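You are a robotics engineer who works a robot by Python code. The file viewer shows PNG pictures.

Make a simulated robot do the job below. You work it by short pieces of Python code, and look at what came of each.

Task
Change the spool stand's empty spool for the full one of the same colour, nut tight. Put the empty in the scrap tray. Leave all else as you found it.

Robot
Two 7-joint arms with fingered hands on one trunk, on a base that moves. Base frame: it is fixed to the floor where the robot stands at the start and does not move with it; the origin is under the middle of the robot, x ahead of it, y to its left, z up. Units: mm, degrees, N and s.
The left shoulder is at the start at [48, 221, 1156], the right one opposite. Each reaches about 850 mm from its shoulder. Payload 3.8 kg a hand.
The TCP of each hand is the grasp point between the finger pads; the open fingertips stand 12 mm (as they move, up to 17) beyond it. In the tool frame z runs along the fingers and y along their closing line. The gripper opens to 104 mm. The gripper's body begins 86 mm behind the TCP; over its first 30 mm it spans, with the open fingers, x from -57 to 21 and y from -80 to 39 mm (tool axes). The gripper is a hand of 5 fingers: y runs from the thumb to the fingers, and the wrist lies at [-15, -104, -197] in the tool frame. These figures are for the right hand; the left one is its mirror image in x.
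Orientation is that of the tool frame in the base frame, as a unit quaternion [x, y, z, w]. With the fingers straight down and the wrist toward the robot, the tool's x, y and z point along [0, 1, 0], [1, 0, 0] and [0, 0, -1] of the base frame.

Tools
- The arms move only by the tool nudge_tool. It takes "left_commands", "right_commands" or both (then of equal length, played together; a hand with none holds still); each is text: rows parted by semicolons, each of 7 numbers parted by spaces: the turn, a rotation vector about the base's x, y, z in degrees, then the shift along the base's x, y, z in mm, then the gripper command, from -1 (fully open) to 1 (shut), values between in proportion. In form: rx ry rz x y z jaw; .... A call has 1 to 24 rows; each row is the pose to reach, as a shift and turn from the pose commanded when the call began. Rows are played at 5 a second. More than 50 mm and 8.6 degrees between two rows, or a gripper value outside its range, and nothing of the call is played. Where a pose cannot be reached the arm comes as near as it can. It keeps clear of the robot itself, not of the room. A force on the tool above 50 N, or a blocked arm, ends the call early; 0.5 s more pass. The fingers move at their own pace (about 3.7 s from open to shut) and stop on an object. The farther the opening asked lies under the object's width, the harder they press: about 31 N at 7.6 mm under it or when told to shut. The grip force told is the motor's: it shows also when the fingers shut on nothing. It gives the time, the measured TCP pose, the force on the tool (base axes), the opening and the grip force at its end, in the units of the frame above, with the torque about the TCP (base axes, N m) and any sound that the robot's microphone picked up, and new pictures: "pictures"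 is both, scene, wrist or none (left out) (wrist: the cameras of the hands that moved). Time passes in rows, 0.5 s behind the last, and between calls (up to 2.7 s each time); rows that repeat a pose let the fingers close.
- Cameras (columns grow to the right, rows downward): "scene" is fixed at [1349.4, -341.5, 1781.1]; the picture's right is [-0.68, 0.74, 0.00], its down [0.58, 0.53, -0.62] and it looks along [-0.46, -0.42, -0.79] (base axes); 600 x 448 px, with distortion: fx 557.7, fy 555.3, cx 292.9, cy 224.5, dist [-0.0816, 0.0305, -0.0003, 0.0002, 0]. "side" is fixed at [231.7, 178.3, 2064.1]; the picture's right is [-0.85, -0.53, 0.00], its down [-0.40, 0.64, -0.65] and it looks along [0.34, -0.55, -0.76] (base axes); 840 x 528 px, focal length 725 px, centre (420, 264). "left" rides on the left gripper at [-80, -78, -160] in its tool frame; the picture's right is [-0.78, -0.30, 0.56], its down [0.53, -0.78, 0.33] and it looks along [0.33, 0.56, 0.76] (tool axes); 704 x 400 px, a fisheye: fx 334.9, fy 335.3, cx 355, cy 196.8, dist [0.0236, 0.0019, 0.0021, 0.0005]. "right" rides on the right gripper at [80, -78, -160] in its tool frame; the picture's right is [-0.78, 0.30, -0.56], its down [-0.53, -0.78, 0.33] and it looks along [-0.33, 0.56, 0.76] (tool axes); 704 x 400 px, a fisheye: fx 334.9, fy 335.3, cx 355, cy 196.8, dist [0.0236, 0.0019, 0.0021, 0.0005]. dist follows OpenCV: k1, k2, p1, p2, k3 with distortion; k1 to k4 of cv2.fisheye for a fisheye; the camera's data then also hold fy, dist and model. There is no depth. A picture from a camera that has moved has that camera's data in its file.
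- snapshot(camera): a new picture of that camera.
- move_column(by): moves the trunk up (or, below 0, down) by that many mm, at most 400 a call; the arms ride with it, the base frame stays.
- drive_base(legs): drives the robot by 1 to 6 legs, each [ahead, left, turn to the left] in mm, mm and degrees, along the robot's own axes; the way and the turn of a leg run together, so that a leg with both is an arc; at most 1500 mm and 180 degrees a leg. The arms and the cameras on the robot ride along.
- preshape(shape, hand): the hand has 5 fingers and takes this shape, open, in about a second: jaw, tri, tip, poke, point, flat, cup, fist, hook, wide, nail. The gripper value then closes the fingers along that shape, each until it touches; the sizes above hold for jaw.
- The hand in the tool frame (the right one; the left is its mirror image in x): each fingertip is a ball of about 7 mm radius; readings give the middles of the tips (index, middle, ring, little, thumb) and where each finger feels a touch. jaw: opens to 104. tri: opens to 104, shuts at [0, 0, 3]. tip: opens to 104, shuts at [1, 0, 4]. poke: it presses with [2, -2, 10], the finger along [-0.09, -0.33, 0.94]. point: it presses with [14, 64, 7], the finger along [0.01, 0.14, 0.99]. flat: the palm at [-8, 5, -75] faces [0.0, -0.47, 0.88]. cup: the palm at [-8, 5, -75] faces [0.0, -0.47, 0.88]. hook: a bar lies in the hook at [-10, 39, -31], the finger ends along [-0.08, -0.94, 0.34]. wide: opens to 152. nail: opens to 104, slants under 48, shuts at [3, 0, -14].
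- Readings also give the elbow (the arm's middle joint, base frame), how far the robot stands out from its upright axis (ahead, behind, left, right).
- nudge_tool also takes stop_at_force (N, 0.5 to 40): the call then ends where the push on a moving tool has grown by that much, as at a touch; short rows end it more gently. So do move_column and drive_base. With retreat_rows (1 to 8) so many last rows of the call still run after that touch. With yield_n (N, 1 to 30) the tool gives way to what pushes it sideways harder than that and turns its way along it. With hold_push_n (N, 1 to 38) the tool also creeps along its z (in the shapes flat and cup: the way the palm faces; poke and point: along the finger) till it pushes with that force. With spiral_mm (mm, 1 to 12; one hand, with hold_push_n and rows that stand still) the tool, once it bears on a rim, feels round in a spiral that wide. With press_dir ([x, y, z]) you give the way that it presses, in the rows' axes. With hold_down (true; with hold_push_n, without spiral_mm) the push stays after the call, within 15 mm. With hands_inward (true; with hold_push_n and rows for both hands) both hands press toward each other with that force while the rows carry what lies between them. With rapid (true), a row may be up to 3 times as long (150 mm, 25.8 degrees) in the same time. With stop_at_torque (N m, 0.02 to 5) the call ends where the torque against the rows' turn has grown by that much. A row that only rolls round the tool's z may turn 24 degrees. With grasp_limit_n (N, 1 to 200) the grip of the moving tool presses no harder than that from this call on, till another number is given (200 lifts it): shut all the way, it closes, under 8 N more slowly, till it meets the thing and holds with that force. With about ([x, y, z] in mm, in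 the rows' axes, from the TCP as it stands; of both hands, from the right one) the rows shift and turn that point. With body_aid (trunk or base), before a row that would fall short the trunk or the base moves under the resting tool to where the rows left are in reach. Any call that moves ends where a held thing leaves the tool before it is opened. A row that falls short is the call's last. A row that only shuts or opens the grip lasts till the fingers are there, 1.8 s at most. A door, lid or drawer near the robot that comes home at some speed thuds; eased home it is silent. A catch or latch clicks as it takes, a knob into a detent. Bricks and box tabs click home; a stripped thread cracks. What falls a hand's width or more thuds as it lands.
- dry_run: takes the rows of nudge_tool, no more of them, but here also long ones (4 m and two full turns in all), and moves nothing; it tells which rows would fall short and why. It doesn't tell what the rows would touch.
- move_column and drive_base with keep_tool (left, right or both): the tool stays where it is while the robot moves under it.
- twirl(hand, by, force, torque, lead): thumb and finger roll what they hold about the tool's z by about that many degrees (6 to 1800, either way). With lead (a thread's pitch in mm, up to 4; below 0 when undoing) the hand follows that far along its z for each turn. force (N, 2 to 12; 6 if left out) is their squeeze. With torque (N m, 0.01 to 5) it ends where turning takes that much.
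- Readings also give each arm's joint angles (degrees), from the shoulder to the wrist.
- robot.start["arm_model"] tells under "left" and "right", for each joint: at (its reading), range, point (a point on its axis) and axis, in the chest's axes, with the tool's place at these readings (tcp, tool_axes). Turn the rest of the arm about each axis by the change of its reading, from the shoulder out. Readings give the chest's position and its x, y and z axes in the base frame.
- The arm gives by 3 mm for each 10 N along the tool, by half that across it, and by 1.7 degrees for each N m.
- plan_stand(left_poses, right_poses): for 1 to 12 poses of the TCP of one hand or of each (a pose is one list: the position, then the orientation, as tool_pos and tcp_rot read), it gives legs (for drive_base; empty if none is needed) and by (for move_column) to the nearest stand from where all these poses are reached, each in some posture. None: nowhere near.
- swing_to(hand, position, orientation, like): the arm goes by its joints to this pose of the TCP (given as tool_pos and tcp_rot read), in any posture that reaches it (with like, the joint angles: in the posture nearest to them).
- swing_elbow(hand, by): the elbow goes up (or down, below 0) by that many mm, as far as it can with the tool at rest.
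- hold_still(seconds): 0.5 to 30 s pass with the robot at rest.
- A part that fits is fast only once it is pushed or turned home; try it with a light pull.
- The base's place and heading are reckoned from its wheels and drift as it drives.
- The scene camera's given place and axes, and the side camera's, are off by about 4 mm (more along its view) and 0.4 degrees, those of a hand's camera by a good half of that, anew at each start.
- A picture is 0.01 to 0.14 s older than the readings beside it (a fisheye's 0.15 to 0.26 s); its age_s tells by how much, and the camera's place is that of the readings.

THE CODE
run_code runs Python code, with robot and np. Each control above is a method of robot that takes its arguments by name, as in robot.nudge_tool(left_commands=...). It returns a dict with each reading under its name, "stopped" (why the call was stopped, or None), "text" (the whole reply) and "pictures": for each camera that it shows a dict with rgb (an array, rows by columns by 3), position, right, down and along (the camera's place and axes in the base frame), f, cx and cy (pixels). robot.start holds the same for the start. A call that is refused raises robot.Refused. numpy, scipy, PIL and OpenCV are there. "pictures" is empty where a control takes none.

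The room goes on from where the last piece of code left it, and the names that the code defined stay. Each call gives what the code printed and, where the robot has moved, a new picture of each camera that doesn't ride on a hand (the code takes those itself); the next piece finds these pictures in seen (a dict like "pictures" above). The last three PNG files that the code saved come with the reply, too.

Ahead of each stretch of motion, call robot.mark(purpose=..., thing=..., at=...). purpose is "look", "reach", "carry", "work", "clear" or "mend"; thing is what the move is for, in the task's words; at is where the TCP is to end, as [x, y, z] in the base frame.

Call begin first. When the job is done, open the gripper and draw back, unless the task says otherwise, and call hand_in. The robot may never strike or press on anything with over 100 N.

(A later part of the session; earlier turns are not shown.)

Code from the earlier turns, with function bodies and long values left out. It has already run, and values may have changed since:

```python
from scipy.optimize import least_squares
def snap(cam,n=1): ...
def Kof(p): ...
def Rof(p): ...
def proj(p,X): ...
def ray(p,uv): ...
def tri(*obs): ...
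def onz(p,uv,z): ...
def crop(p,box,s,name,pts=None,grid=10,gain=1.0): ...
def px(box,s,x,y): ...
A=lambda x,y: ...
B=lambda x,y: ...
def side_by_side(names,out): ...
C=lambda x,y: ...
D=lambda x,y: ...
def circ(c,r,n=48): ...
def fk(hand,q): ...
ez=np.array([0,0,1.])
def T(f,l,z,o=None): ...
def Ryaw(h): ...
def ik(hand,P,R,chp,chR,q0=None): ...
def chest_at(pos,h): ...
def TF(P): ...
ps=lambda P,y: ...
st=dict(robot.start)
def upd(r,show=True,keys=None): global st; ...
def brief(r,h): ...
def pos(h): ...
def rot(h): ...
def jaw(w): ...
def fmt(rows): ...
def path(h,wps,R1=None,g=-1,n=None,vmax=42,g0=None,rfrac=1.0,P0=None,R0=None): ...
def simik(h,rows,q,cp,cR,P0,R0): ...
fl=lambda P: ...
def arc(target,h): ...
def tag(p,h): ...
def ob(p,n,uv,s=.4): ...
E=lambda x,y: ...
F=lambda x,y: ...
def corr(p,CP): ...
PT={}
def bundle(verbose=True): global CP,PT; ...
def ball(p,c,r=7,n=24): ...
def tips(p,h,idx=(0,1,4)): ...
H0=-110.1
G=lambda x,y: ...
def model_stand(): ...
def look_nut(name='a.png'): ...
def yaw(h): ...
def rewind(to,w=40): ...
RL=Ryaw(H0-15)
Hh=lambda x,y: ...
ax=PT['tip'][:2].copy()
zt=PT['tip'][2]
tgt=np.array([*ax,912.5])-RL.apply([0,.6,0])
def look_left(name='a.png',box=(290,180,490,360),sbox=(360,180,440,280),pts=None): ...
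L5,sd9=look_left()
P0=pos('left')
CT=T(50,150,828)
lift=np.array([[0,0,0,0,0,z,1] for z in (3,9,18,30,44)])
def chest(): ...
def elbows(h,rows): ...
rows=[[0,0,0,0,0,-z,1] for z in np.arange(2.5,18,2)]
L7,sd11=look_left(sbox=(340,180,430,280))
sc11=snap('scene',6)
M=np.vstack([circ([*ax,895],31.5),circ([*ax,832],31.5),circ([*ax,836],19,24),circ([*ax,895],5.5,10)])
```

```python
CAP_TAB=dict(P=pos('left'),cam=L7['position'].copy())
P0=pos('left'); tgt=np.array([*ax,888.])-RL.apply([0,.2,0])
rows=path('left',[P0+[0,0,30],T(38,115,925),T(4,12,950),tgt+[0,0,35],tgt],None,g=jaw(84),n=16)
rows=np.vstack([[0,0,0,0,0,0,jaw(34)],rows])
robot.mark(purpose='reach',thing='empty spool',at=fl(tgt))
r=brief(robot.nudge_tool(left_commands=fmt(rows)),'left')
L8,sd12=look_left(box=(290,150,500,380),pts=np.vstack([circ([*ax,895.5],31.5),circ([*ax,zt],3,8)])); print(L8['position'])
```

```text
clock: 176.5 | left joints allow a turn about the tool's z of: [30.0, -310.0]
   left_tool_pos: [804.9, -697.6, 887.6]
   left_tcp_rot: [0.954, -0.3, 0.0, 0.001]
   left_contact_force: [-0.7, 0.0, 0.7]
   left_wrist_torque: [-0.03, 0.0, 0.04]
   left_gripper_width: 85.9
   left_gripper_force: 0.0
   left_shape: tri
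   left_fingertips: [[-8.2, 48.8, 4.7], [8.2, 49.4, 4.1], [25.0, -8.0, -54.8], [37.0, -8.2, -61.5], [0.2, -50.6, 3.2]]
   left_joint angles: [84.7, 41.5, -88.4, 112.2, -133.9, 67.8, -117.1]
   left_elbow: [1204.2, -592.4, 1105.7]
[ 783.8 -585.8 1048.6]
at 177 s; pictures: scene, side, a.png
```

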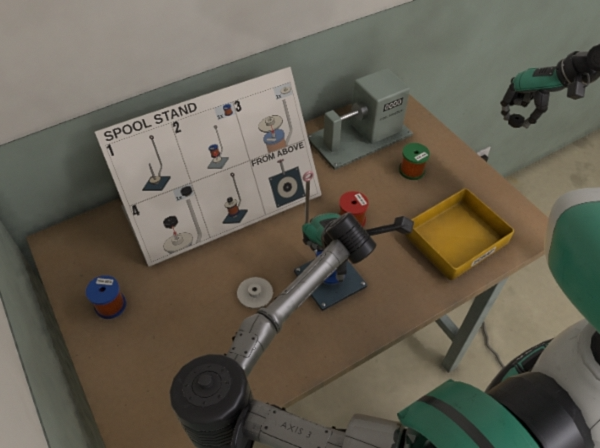

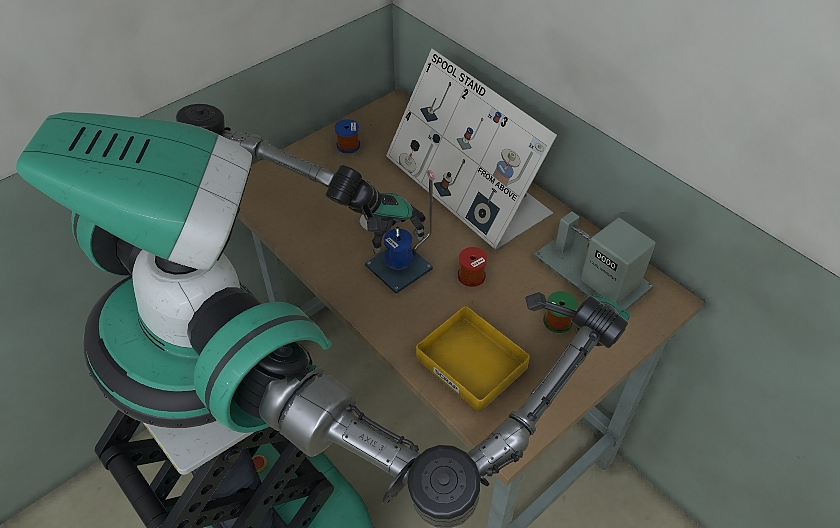

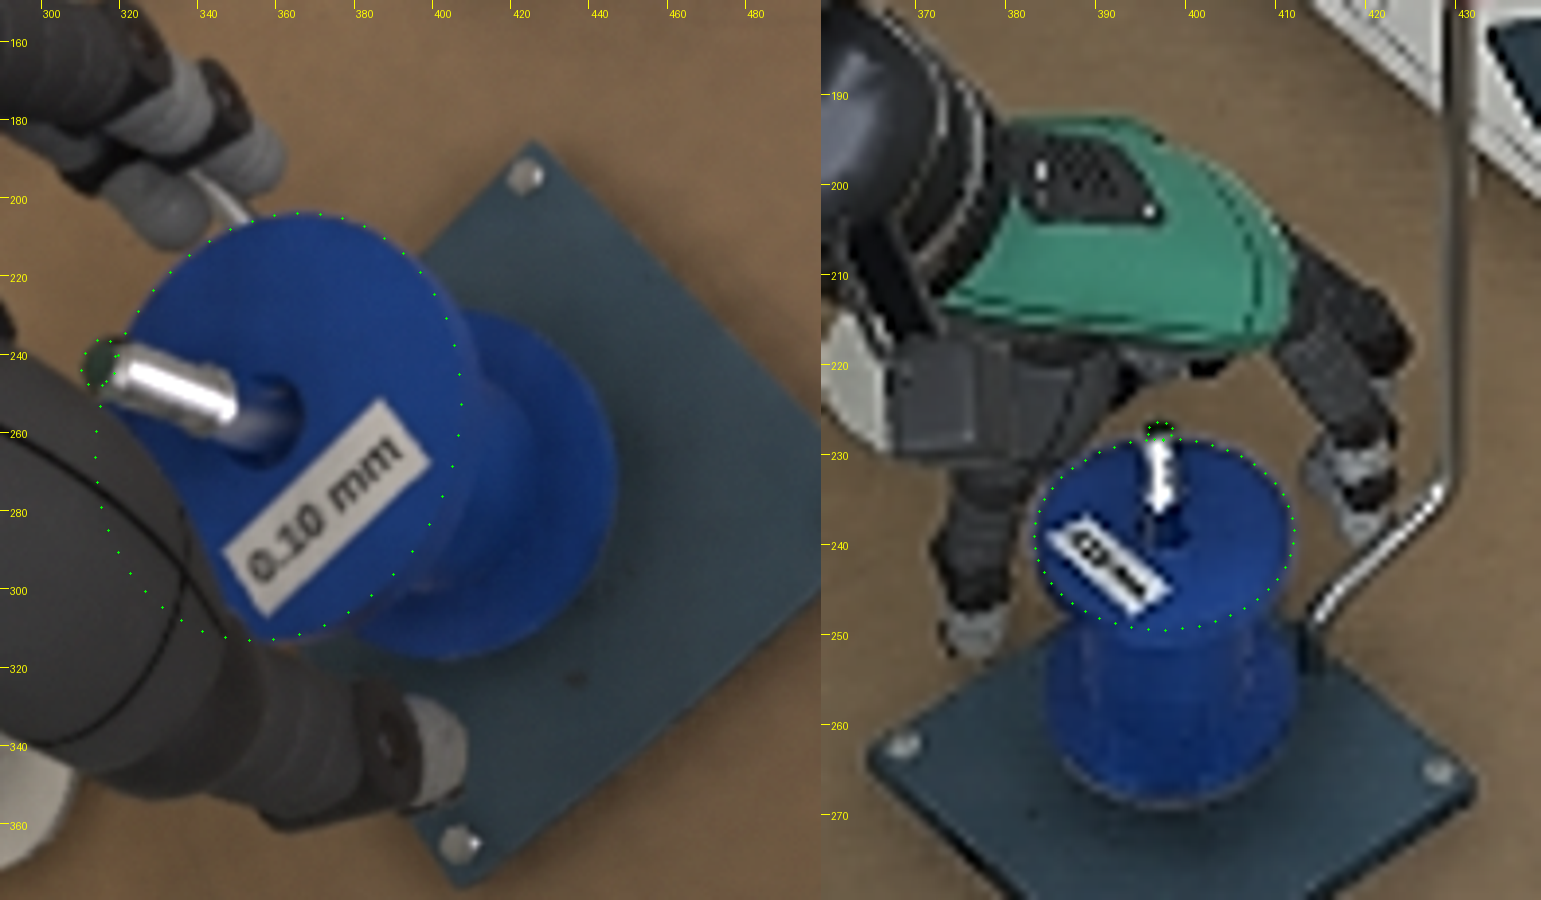

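```python
r=brief(robot.nudge_tool(left_commands=fmt([[0,0,0,0,0,0,1]]),grasp_limit_n=10),'left')
L9,sd13=look_left(box=(290,150,500,380),pts=np.vstack([circ([*ax,895.5],31.5),circ([*ax,832],31.5),circ([*ax,zt],3,8)])); print(L9['position'])
```

```text
clock: 179.9 | left joints allow a turn about the tool's z of: [30.0, -310.0]
   left_tool_pos: [804.8, -697.5, 888.0]
   left_tcp_rot: [0.954, -0.3, 0.0, 0.0]
   left_contact_force: [-0.7, 2.5, -0.5]
   left_mean force: [-0.07, 0.44, 0.12]
   left_wrist_torque: [0.05, -0.06, -0.06]
   left_gripper_width: 47.7
   left_gripper_force: 9.7
   left_shape: tri
   left_fingertips: [[-9.1, 29.4, 3.7], [7.5, 27.0, 4.3], [24.8, -6.7, -63.8], [35.6, -7.1, -69.2], [-1.4, -35.0, 2.9]]
   left_touch: [[-7.1, 29.9, -4.3], [7.5, 29.8, -4.8], -, -, [0.1, -31.6, -2.8]]
   left_joint angles: [84.8, 41.5, -88.4, 112.2, -133.6, 67.8, -117.3]
   left_elbow: [1204.2, -592.4, 1105.7]
[ 784.  -585.8 1048.3]
at 180 s; pictures: scene, side, a.png
```

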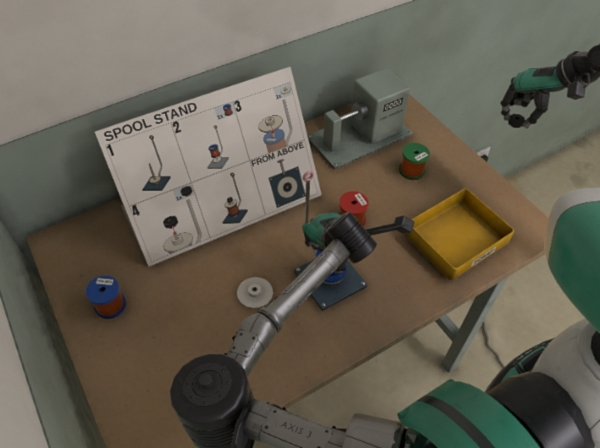

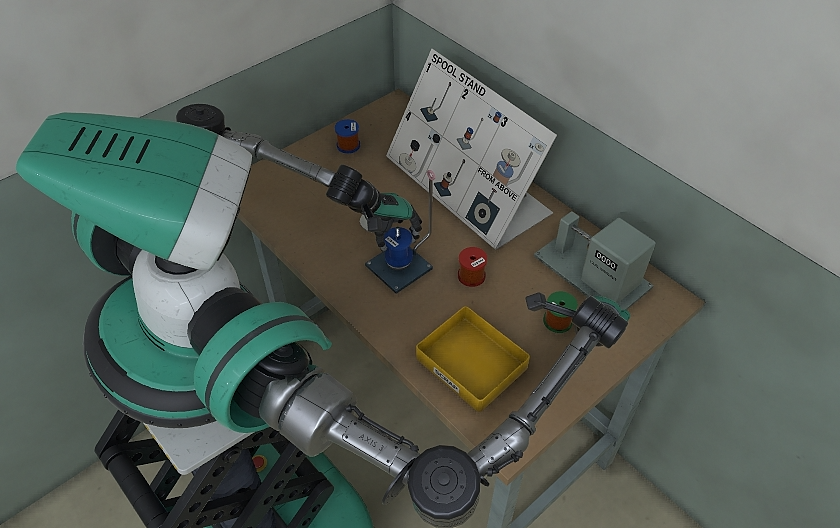

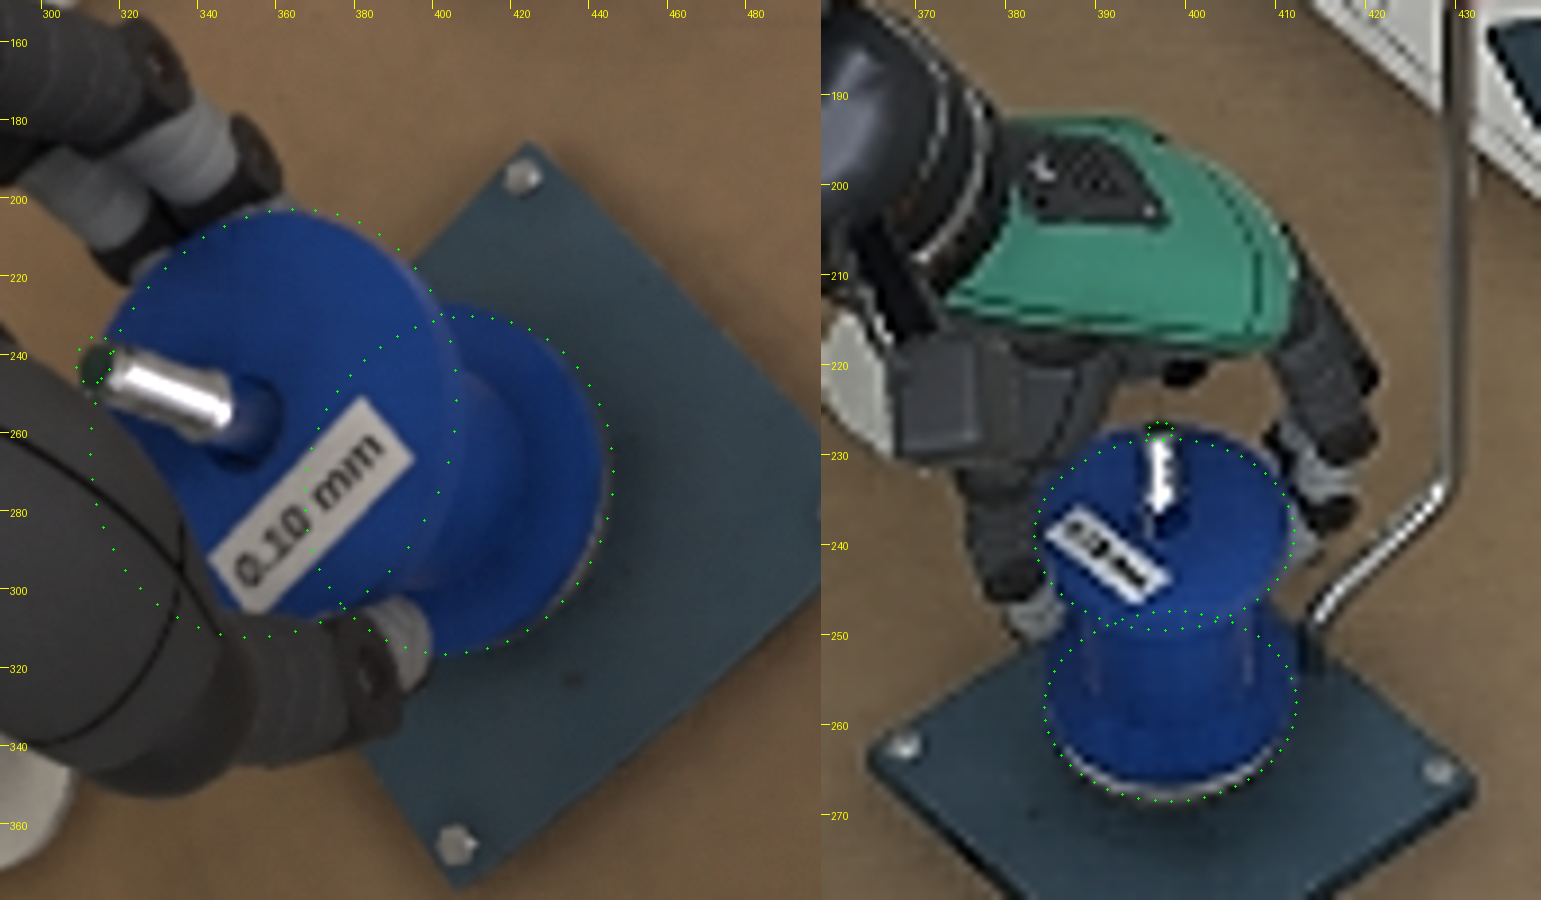

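```python
P0=pos('left'); TR=np.mean([PT[k] for k in('t1','t2','t3','t4')],0); print(TF(TR))
TP=T(-55,-285,880)
lift=np.array([[0,0,0,0,.8,z,1] for z in (4,12,25,42,60,78,95)])
rows=path('left',[T(-8,-25,1022),T(-48,-235,965),TP+[0,0,25],TP],Ryaw(H0-35),g=1,n=14,P0=P0+[0,.8,108]); rows[:,3:6]+=[0,.8,108]
rows=np.vstack([lift,rows]); elbows('left',rows)
print(np.array([TF(P0+x[3:6]) for x in rows]).round(0).tolist())
d=robot.dry_run(left_commands=fmt(np.vstack([rows,rows[-1]+[0,0,0,0,0,-30,0]])))['text']; print(d)
if 'every row' in d:
    robot.mark(purpose='carry',thing='empty spool',at=fl(T(-55,-285,855)))
    r=brief(robot.nudge_tool(left_commands=fmt(rows)),'left')
    c=pos('left')
    M=np.vstack([circ(c+[0,0,10],31.5),circ(c-[0,0,53],31.5)])
    L10,sd14=look_left(box=(290,150,500,380),sbox=(410,280,530,410),pts=M)
    sc=snap('scene',4); sc['hand']='scene'; crop(sc,(290,160,520,320),6,'b.png',gain=1.5,pts=proj(corr(sc,CP),M))
```

```text
[ -55.34 -295.36  844.3 ]
max elbow l 341.9773831212261 last [  88.   -6.  -94.   80. -130.   64. -120.] [-182.  111. 1109.]
[[-0.0, 1.0, 892.0], [-0.0, 1.0, 900.0], [-0.0, 1.0, 913.0], [-0.0, 1.0, 930.0], [-0.0, 1.0, 948.0], [-0.0, 1.0, 966.0], [-0.0, 1.0, 983.0], [-1.0, -2.0, 1000.0], [-4.0, -11.0, 1012.0], [-10.0, -31.0, 1022.0], [-18.0, -65.0, 1019.0], [-24.0, -98.0, 1013.0], [-31.0, -132.0, 1005.0], [-36.0, -164.0, 995.0], [-42.0, -197.0, 983.0], [-47.0, -228.0, 969.0], [-51.0, -257.0, 950.0], [-54.0, -279.0, 924.0], [-55.0, -285.0, 900.0], [-55.0, -285.0, 885.0], [-55.0, -285.0, 880.0]]
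every row is in reach
left fingertips at the last pose, as now bent (base frame): [[526.0, -555.0, 846.0], [538.0, -568.0, 846.0], [576.0, -562.0, 914.0], [582.0, -571.0, 920.0], [584.0, -525.0, 847.0]]
clock: 184.5 | left joints allow a turn about the tool's z of: [30.0, -50.0]
   left_tool_pos: [554.7, -545.8, 880.1]
   left_tcp_rot: [0.886, -0.463, 0.002, 0.002]
   left_contact_force: [-0.1, 0.3, -0.9]
   left_wrist_torque: [0.01, 0.03, 0.0]
   left_gripper_width: 41.3
   left_gripper_force: 9.9
   left_shape: tri
   left_fingertips: [[-8.8, 26.4, 3.2], [8.7, 24.2, 3.4], [24.4, -5.1, -66.3], [37.5, -4.5, -69.9], [-1.4, -29.4, 2.0]]
   left_touch: [[-7.9, 28.5, -10.2], [8.9, 24.5, -2.2], -, -, [-0.7, -28.6, -12.5]]
   left_joint angles: [88.1, -5.9, -94.2, 80.4, -130.3, 64.0, -119.9]
   left_elbow: [971.6, -564.0, 1108.7]
at 185 s; pictures: scene, side, a.png, b.png
```

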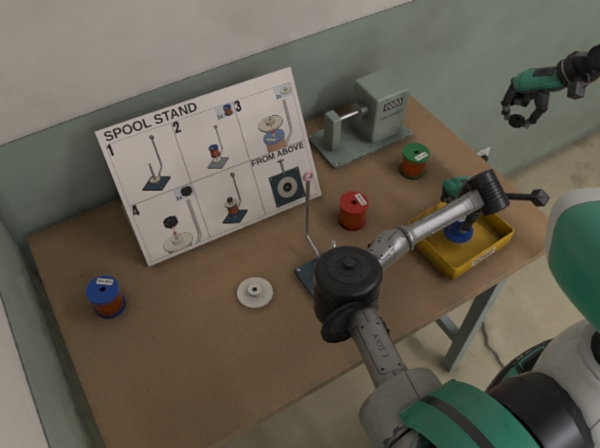

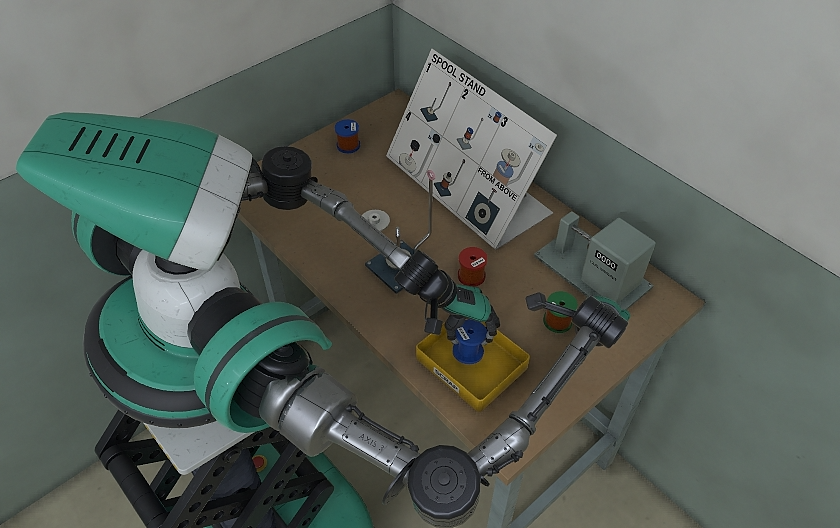

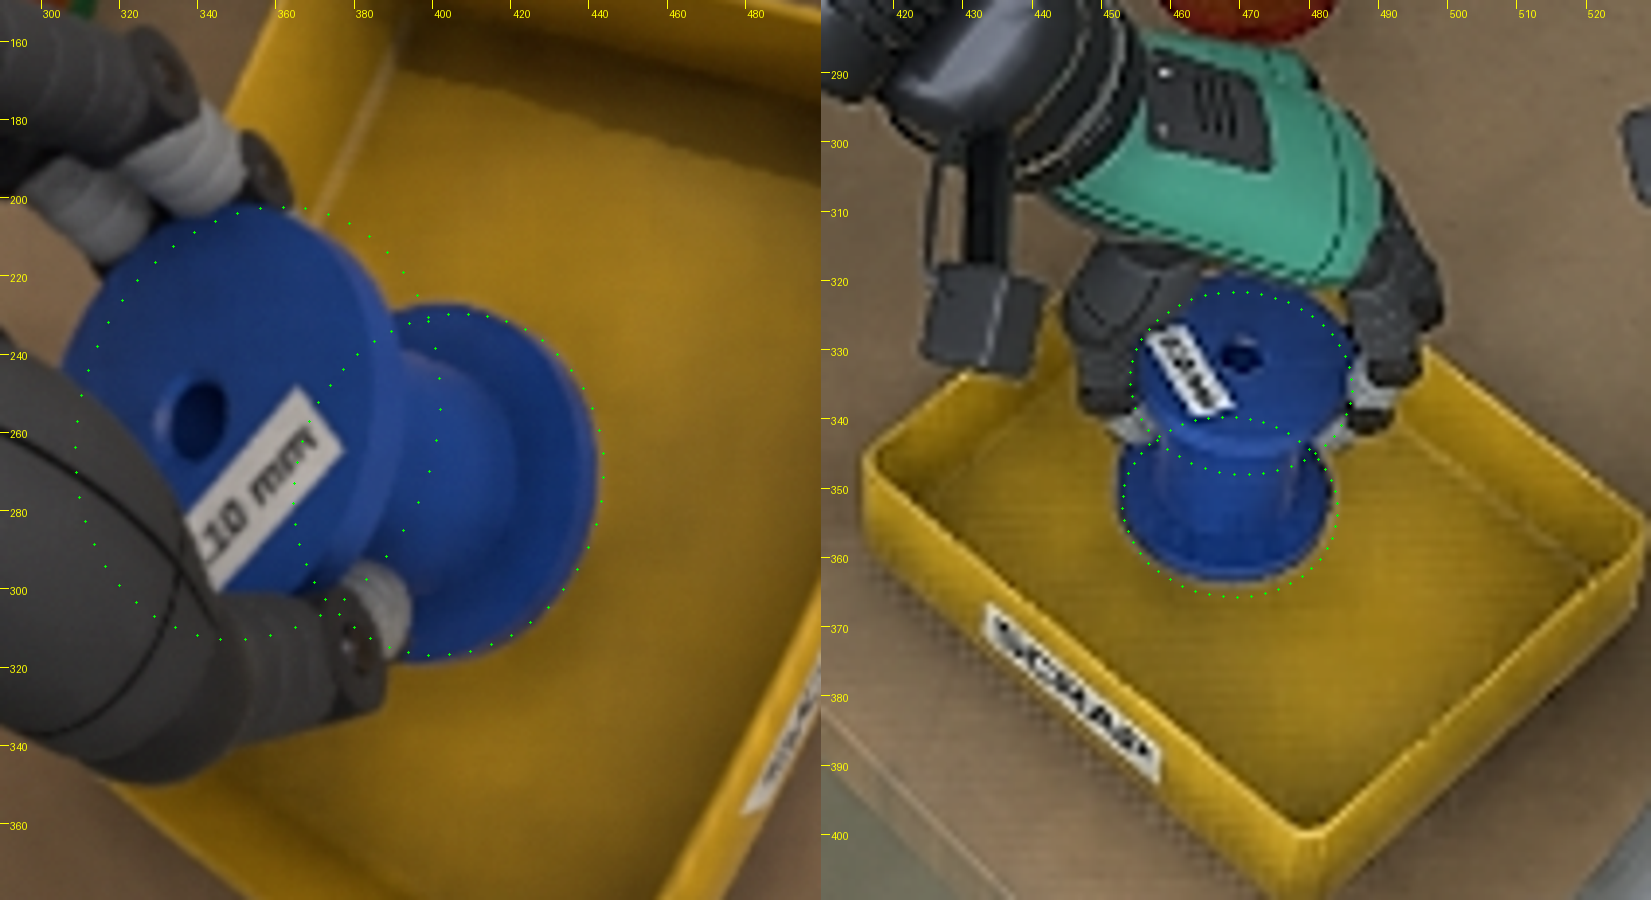

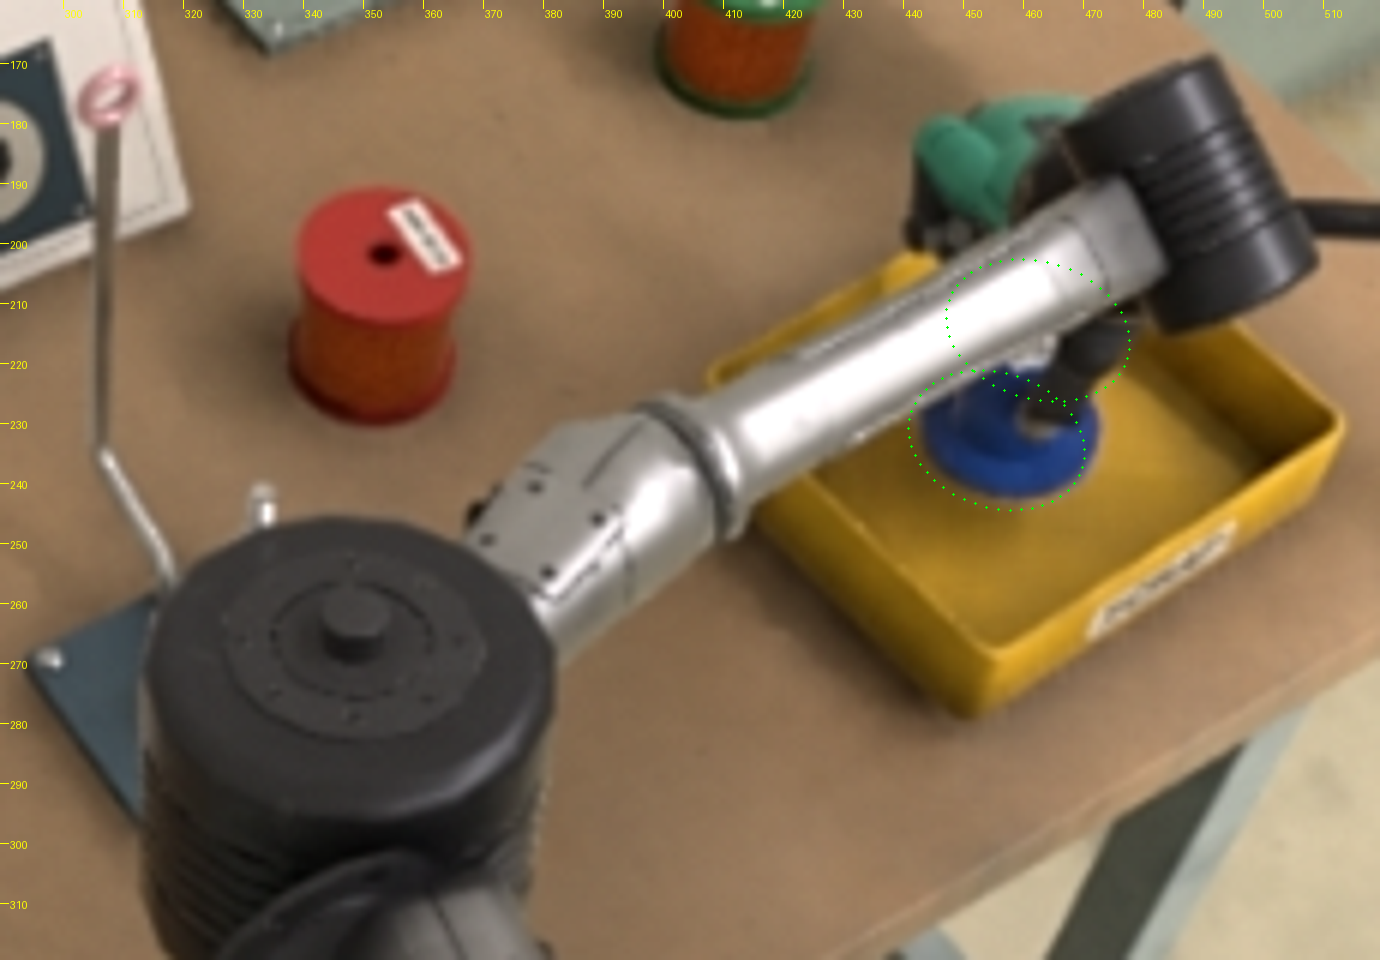

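```python
def circ3(c,a,r,n=48):
    a=a/np.linalg.norm(a); u=np.cross(a,[1,0,0]); u/=np.linalg.norm(u); v=np.cross(a,u); t=np.linspace(0,2*np.pi,n,endpoint=False)
    return c+r*(np.outer(np.cos(t),u)+np.outer(np.sin(t),v))
def fit_body(obs,c0,tilt_sd=30,z_sd=50):
    """obs: (corrected picture, uv, depth below top, radius). Returns top centre and up axis"""
    def f(x):
        a=np.array([x[3],x[4],1.]); a/=np.linalg.norm(a); r=[]
        for p,uv,d,rad in obs:
            c=x[:3]-a*d
            if rad==0: r+=list(proj(p,c)[0]-uv); continue
            w=ray(p,uv); X=p['position']+w*((c-p['position'])@a)/(w@a); e=X-c; n=np.linalg.norm(e); e/=n
            u0,u1=proj(p,[c+e*rad,c+e*rad+np.cross(a,e)*.1]); t=(u1-u0)/np.linalg.norm(u1-u0)
            r.append(t[0]*(uv[1]-u0[1])-t[1]*(uv[0]-u0[0]))
        return np.r_[r,np.degrees(x[3:])/tilt_sd*.5,(x[2]-c0[2])/z_sd*.5]
    s=least_squares(f,np.r_[c0,0,0]); a=np.array([s.x[3],s.x[4],1.]); a/=np.linalg.norm(a)
    return s.x[:3],a,np.sqrt(np.mean(s.fun**2))
qL=corr(L10,CP); qS=corr(sd14,CP); qC=corr(sc,CP)
l_=lambda x,y:px((290,150),900/230,x,y); s_=lambda x,y:px((410,280),900/130,x-821,y); c_=lambda x,y:px((290,160),6,x,y)
o=[(qL,l_(197,420),0,0),(qS,s_(1240,357),0,0)]+[(qL,l_(*k),63,31.7) for k in[(598,460),(565,365),(560,580),(480,310),(470,650)]]+[(qS,s_(*k),63,31.7) for k in[(1117,495),(1332,495),(1225,582)]]+[(qC,c_(*k),63,31.7) for k in[(1020,496),(1098,425),(935,455)]]
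c,a,e=fit_body(o,pos('left')+[0,0,15]); print(c-pos('left'),a,np.degrees(np.arccos(a[2])),e)
rv=np.cross(a,ez); rv=rv/np.linalg.norm(rv)*np.degrees(np.arccos(a[2])); 
if np.linalg.norm(rv)>9: rv*=9/np.linalg.norm(rv)
gap=(c[2]-63)-802; print('gap',gap)
zs=list(np.arange(5,gap-6,5))+list(np.arange(gap-4,gap+9,2))
rows=[[*(rv*min(1,(i+1)/4)),0,0,-z,1] for i,z in enumerate(zs)]
d=robot.dry_run(left_commands=fmt(rows))['text']; print(d)
if 'every row' in d and e<1.2:
    r=brief(robot.nudge_tool(left_commands=fmt(rows),stop_at_force=2.5),'left')
    L11,sd15=look_left(box=(290,150,500,380),sbox=(410,280,530,410))
```

```text
[ 2.08 -0.25 19.54] [ 0.02 -0.04  1.  ] 2.719629832663691 0.4794767092464117
gap 34.638644968579
every row is in reach
left fingertips at the last pose, as now bent (base frame): [[529.0, -553.0, 834.0], [541.0, -567.0, 835.0], [573.0, -561.0, 905.0], [580.0, -570.0, 909.0], [579.0, -529.0, 836.0]]
clock: 186.7 | left joints allow a turn about the tool's z of: [30.0, -40.0] | stopped in row 8 (left hand): the force on the tool changed by as much as was asked; the commanded pose now lies on the row's line, as far along as the tool got
   left_tool_pos: [554.8, -545.8, 850.9]
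   left_tcp_rot: [0.886, -0.463, 0.019, 0.014]
   left_contact_force: [0.2, -0.3, -0.2]
   left_wrist_torque: [-0.01, 0.0, 0.0]
   left_gripper_width: 40.8
   left_gripper_force: 10.0
   left_shape: tri
   left_fingertips: [[-9.1, 24.9, 3.2], [8.7, 24.2, 3.4], [24.4, -5.1, -66.3], [37.5, -4.5, -69.9], [0.1, -29.1, 2.1]]
   left_touch: [[-7.0, 29.9, -9.7], [9.3, 23.1, -1.9], -, -, [1.0, -30.4, -13.0]]
   left_joint angles: [83.0, -7.1, -94.2, 78.4, -136.7, 65.0, -120.8]
   left_elbow: [970.1, -556.5, 1083.0]
at 187 s; pictures: scene, side, a.png
```

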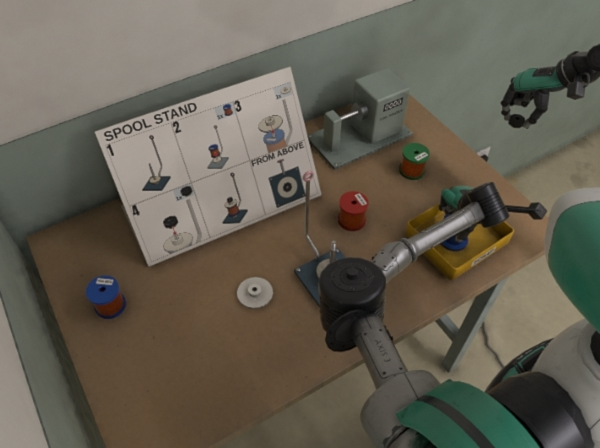

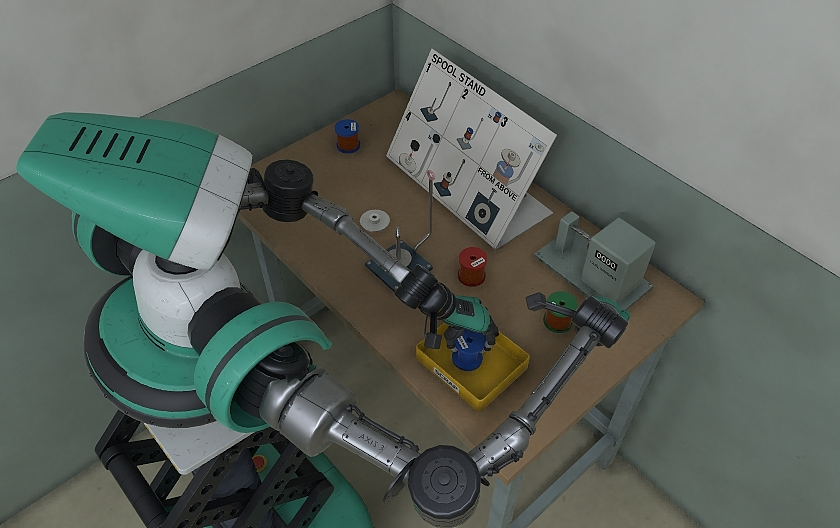

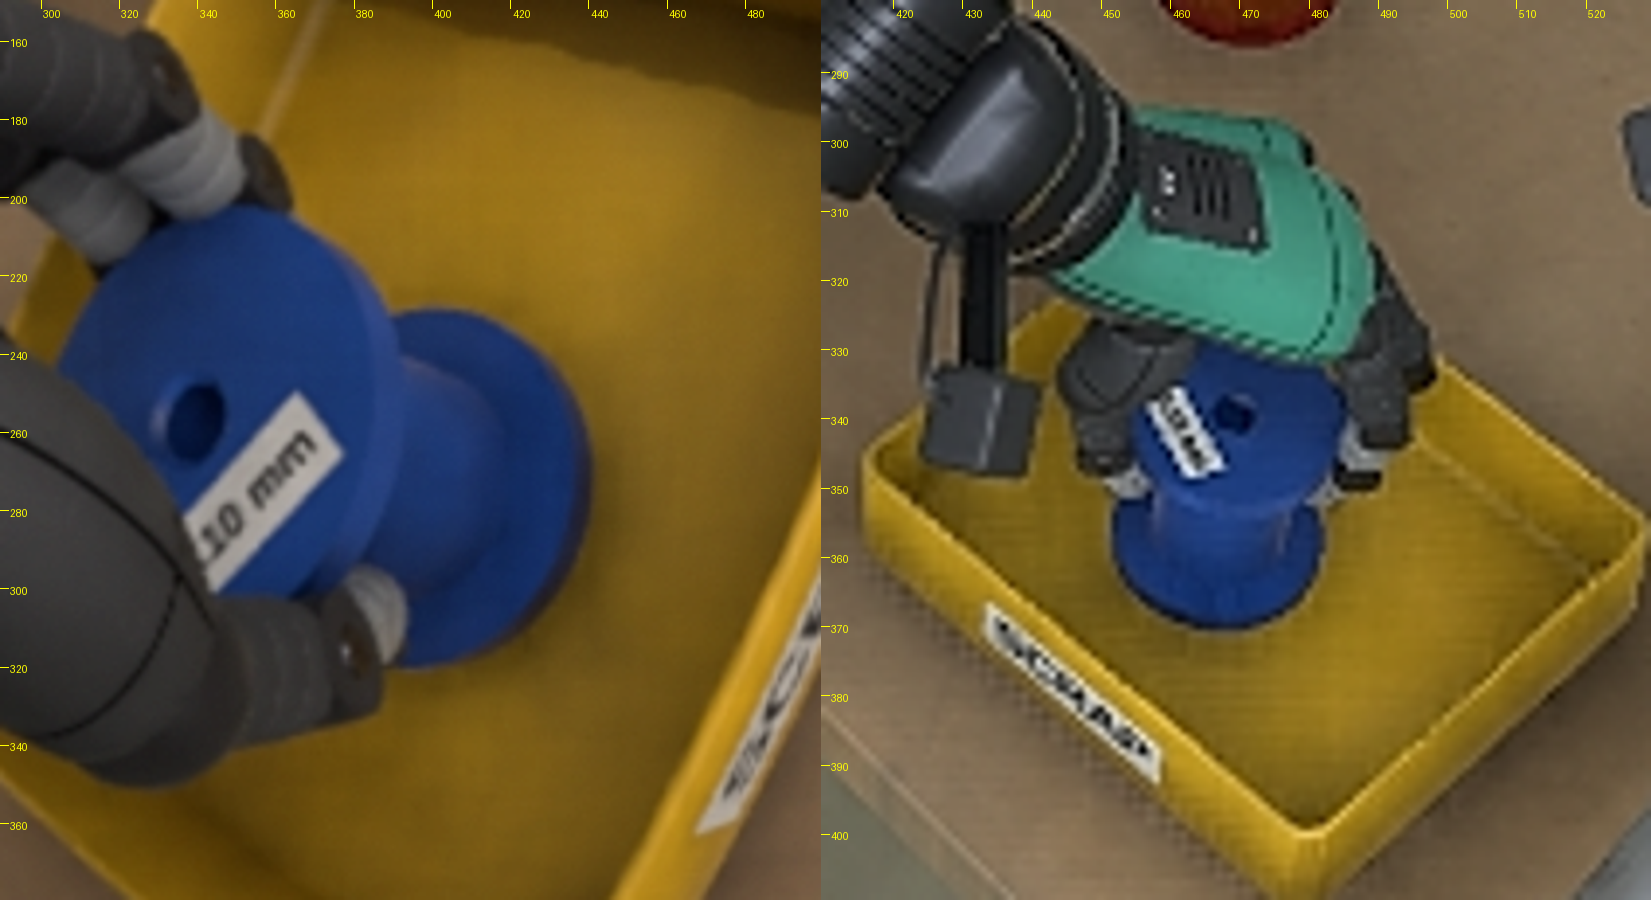

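```python
P0=pos('left'); BL=PT['blue'].copy(); print(TF(BL))
RF=Ryaw(H0-6)
rows=path('left',[P0+[0,0,40],T(-45,-210,965),T(-15,-20,995),T(20,110,990),T(150,330,950),[BL[0],BL[1],900]],RF,g=jaw(84),n=23)
rows=np.vstack([[0,0,0,0,0,0,jaw(84)],rows]); elbows('left',rows)
print(np.array([TF(P0+x[3:6]) for x in rows]).round(0).tolist(), np.linalg.norm(np.diff(rows[:,3:6],axis=0),axis=1).max())
print(robot.dry_run(left_commands=fmt(np.vstack([rows[1:],rows[-1]+[0,0,0,0,0,-50,0]])))['text'])
elbows('left',np.vstack([rows[1:],rows[-1]+[0,0,0,0,0,-50,0]]))
```

```text
[174.26 414.27 863.05]
max elbow l 411.8086944641211 last [ 100.   55. -108.   62.  -90.   38. -172.] [-279.  393. 1158.]
[[-56.0, -286.0, 851.0], [-56.0, -286.0, 855.0], [-56.0, -286.0, 868.0], [-56.0, -286.0, 889.0], [-54.0, -276.0, 917.0], [-51.0, -249.0, 943.0], [-45.0, -209.0, 965.0], [-38.0, -162.0, 978.0], [-31.0, -115.0, 987.0], [-24.0, -67.0, 993.0], [-15.0, -19.0, 995.0], [-4.0, 29.0, 994.0], [8.0, 76.0, 992.0], [25.0, 122.0, 989.0], [48.0, 165.0, 985.0], [74.0, 205.0, 979.0], [102.0, 245.0, 972.0], [128.0, 286.0, 963.0], [148.0, 326.0, 951.0], [160.0, 359.0, 937.0], [167.0, 384.0, 922.0], [171.0, 401.0, 910.0], [174.0, 411.0, 902.0], [174.0, 414.0, 900.0]] 48.84310969774463
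left hand would fall short: row 18, 19, 20, 21, 22, 23, 24 (row 18: joint 7 at its end (1 is at the shoulder); short by 30.0 mm and 1.0 degrees; another posture of the arm reaches the last pose; with body_aid the robot looks for a place from which the rows are in reach)
left fingertips at the last pose, as now bent (base frame): [[1115.0, -1021.0, 847.0], [1132.0, -1028.0, 847.0], [1159.0, -1009.0, 916.0], [1170.0, -1014.0, 920.0], [1148.0, -977.0, 848.0]]
max elbow l 411.7844484406713 last [  95.   54. -108.   59.  -90.   33. -172.] [-273.  387. 1140.]
at 187 s; pictures: scene, side
```

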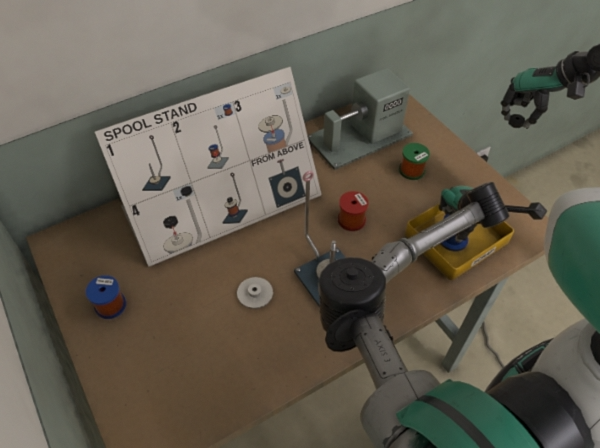

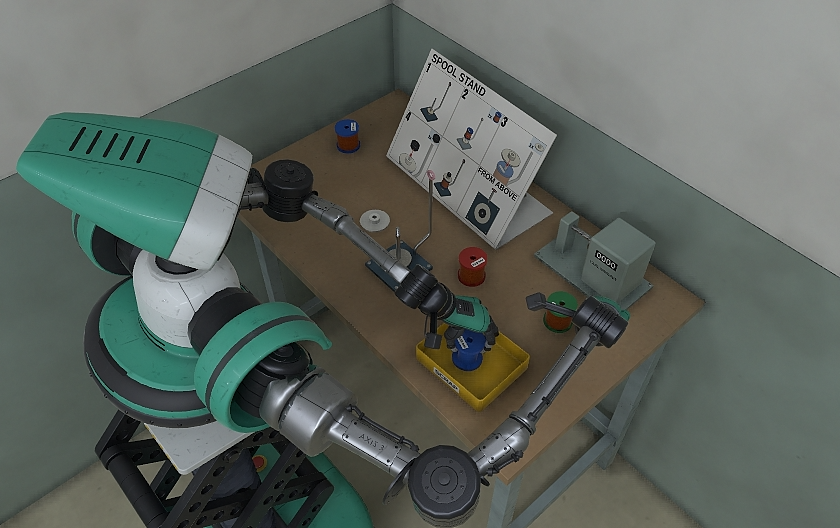

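```python
for y in (-20,-28,-35,-45):
    rows=path('left',[P0+[0,0,40],T(-45,-210,965),T(-15,-20,995),T(20,110,990),T(150,330,950),[BL[0],BL[1],900]],Ryaw(H0+y),g=jaw(84),n=23)
    rr_=np.vstack([rows,rows[-1]+[0,0,0,0,0,-50,0]])
    print(y,robot.dry_run(left_commands=fmt(rr_))['text'].split('\n')[0]); elbows('left',rr_)
```

```text
-20 left hand would fall short: row 16, 17, 18, 19, 20, 21, 22, 23, 24 (row 16: joint 7 at its end (1 is at the shoulder); short by 26.0 mm and 1.0 degrees; the last pose is in reach with the trunk moved by -150.0 mm; with body_aid the robot looks for a place from which the rows are in reach)
max elbow l 412.37519165225206 last [ 105.   55. -125.   69.  -90.   24. -172.] [-280.  394. 1167.]
-28 left hand would fall short: row 15, 16, 17, 18, 19, 20, 21, 22, 23, 24 (row 15: joint 7 at its end (1 is at the shoulder); short by 27.0 mm and 1.0 degrees; the last pose is in reach with the trunk moved by -50.0 mm; with body_aid the robot looks for a place from which the rows are in reach)
max elbow l 412.60149766942317 last [ 112.   54. -138.   73.  -90.   17. -172.] [-280.  392. 1185.]
-35 left hand would fall short: row 14, 15, 16, 17, 18, 19, 20, 21, 22, 23, 24 (row 14: joint 7 at its end (1 is at the shoulder); short by 19.0 mm and 0.0 degrees; the last pose is in reach with the trunk moved by -100.0 mm; with body_aid the robot looks for a place from which the rows are in reach)
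max elbow l 412.78586431072097 last [ 117.   52. -147.   76.  -91.   10. -172.] [-277.  388. 1199.]
-45 left hand would fall short: row 13, 14, 15, 16, 17, 18, 19, 20, 21, 22, 23, 24 (row 13: joint 7 at its end (1 is at the shoulder); short by 11.0 mm and 0.0 degrees; the last pose is in reach with the trunk moved by -150.0 mm; with body_aid the robot looks for a place from which the rows are in reach)
max elbow l 410.66099018500455 last [ 116.   53. -147.   78. -100.    6. -172.] [-280.  391. 1195.]
at 187 s; pictures: scene, side
```

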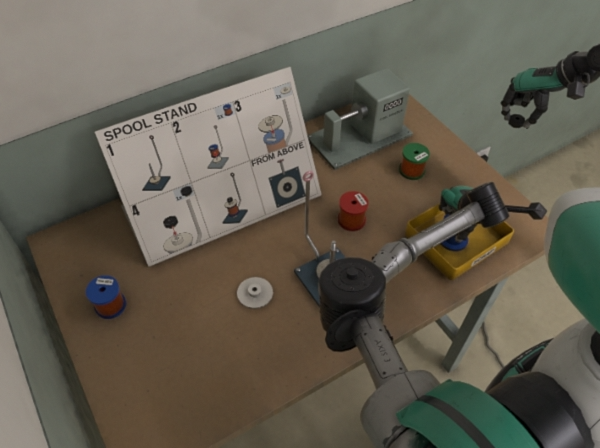

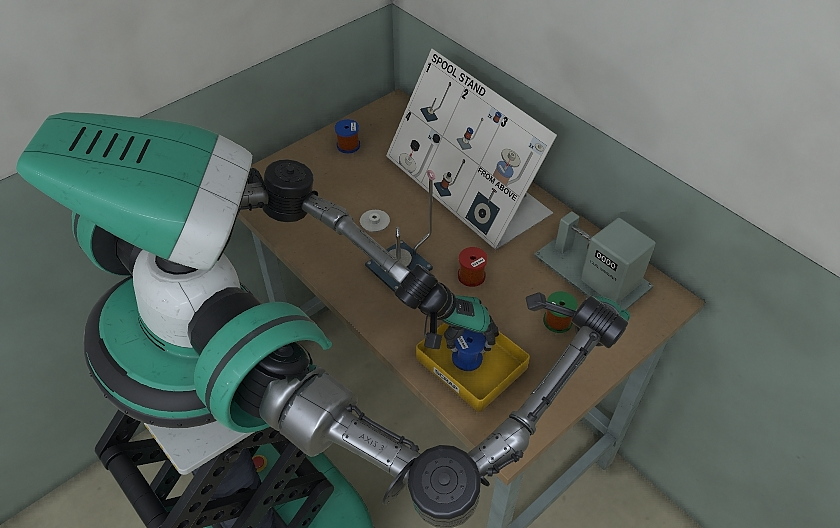

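```python
for y in (15,25,35):
    rows=path('left',[P0+[0,0,40],T(-45,-210,965),T(-15,-20,995),T(20,110,990),T(150,330,950),[BL[0],BL[1],900]],Ryaw(H0+y),g=jaw(84),n=23)
    rr_=np.vstack([rows,rows[-1]+[0,0,0,0,0,-50,0]])
    print(y,robot.dry_run(left_commands=fmt(rr_))['text'].split('\n')[0]); elbows('left',rr_)
```

```text
15 every row is in reach
max elbow l 407.1207153530612 last [  80.   46.  -78.   45. -109.   46. -162.] [-253.  360. 1098.]
25 every row is in reach
max elbow l 403.0869055125393 last [  81.   46.  -80.   47. -118.   49. -146.] [-251.  358. 1100.]
35 every row is in reach
max elbow l 397.91956936236886 last [  82.   44.  -81.   47. -124.   54. -132.] [-244.  351. 1101.]
at 187 s; pictures: scene, side
```

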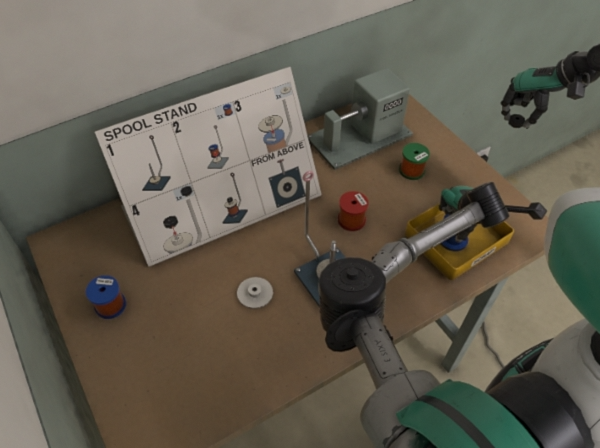

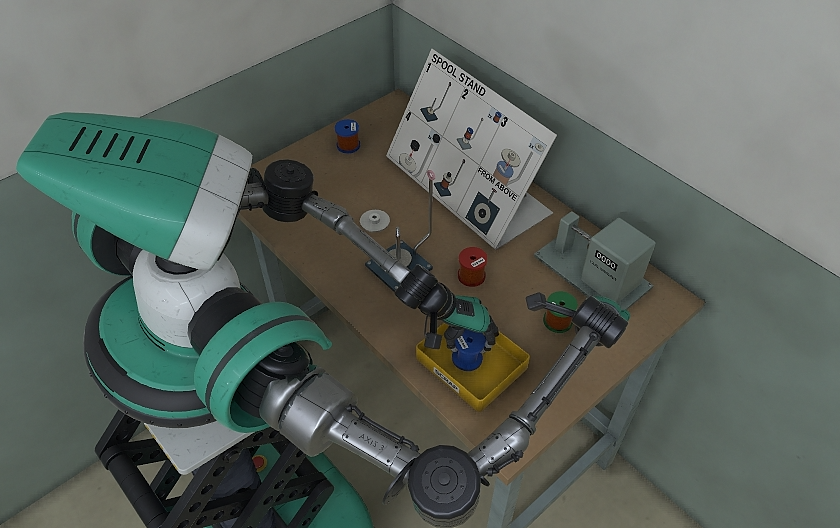

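```python
robot.mark(purpose='clear',thing='empty spool',at=fl(P0))
r=upd(robot.nudge_tool(left_commands=fmt([[0,0,0,0,0,-1,jaw(84)]])),False); print(st['left_gripper_width'],st['left_contact_force'],r.get('left_touch'),r['stopped'],[l for l in r['text'].split('\n') if 'sound' in l or 'hear' in l])
if st['left_gripper_width']>78:
    P0=pos('left'); RF=Ryaw(H0+24)
    rows=path('left',[P0+[0,0,40],T(-45,-210,965),T(-15,-20,995),T(20,110,990),T(150,330,950),[BL[0],BL[1],900]],RF,g=jaw(84),n=24)
    robot.mark(purpose='reach',thing='full blue spool',at=fl([BL[0],BL[1],852]))
    r=brief(robot.nudge_tool(left_commands=fmt(rows)),'left')
    M=np.vstack([circ(BL,31.7),circ(BL-[0,0,63],31.7),circ(BL,6,12)])
    L12,sd16=look_left(box=(310,170,510,380),sbox=(300,80,390,170),pts=M); print(L12['position'],L12['R'].T@(L12['position']-L12['P']))
```

```text
44.9 [-0.2, 0.6, 0.3] None None []
at 188 s; pictures: scene, side
```

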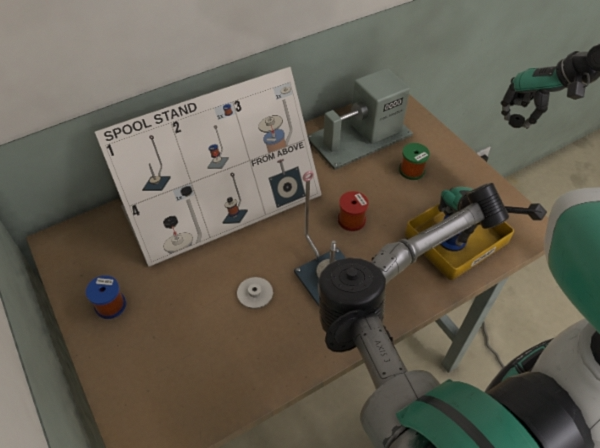

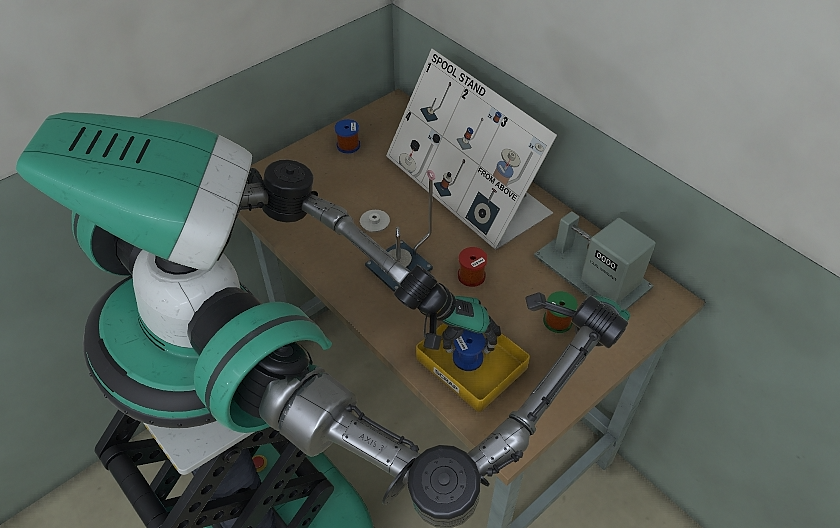

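```python
L11,sd15=look_left(box=(290,150,500,380),sbox=(410,280,530,410))
```

```text
at 188 s; pictures: a.png
```

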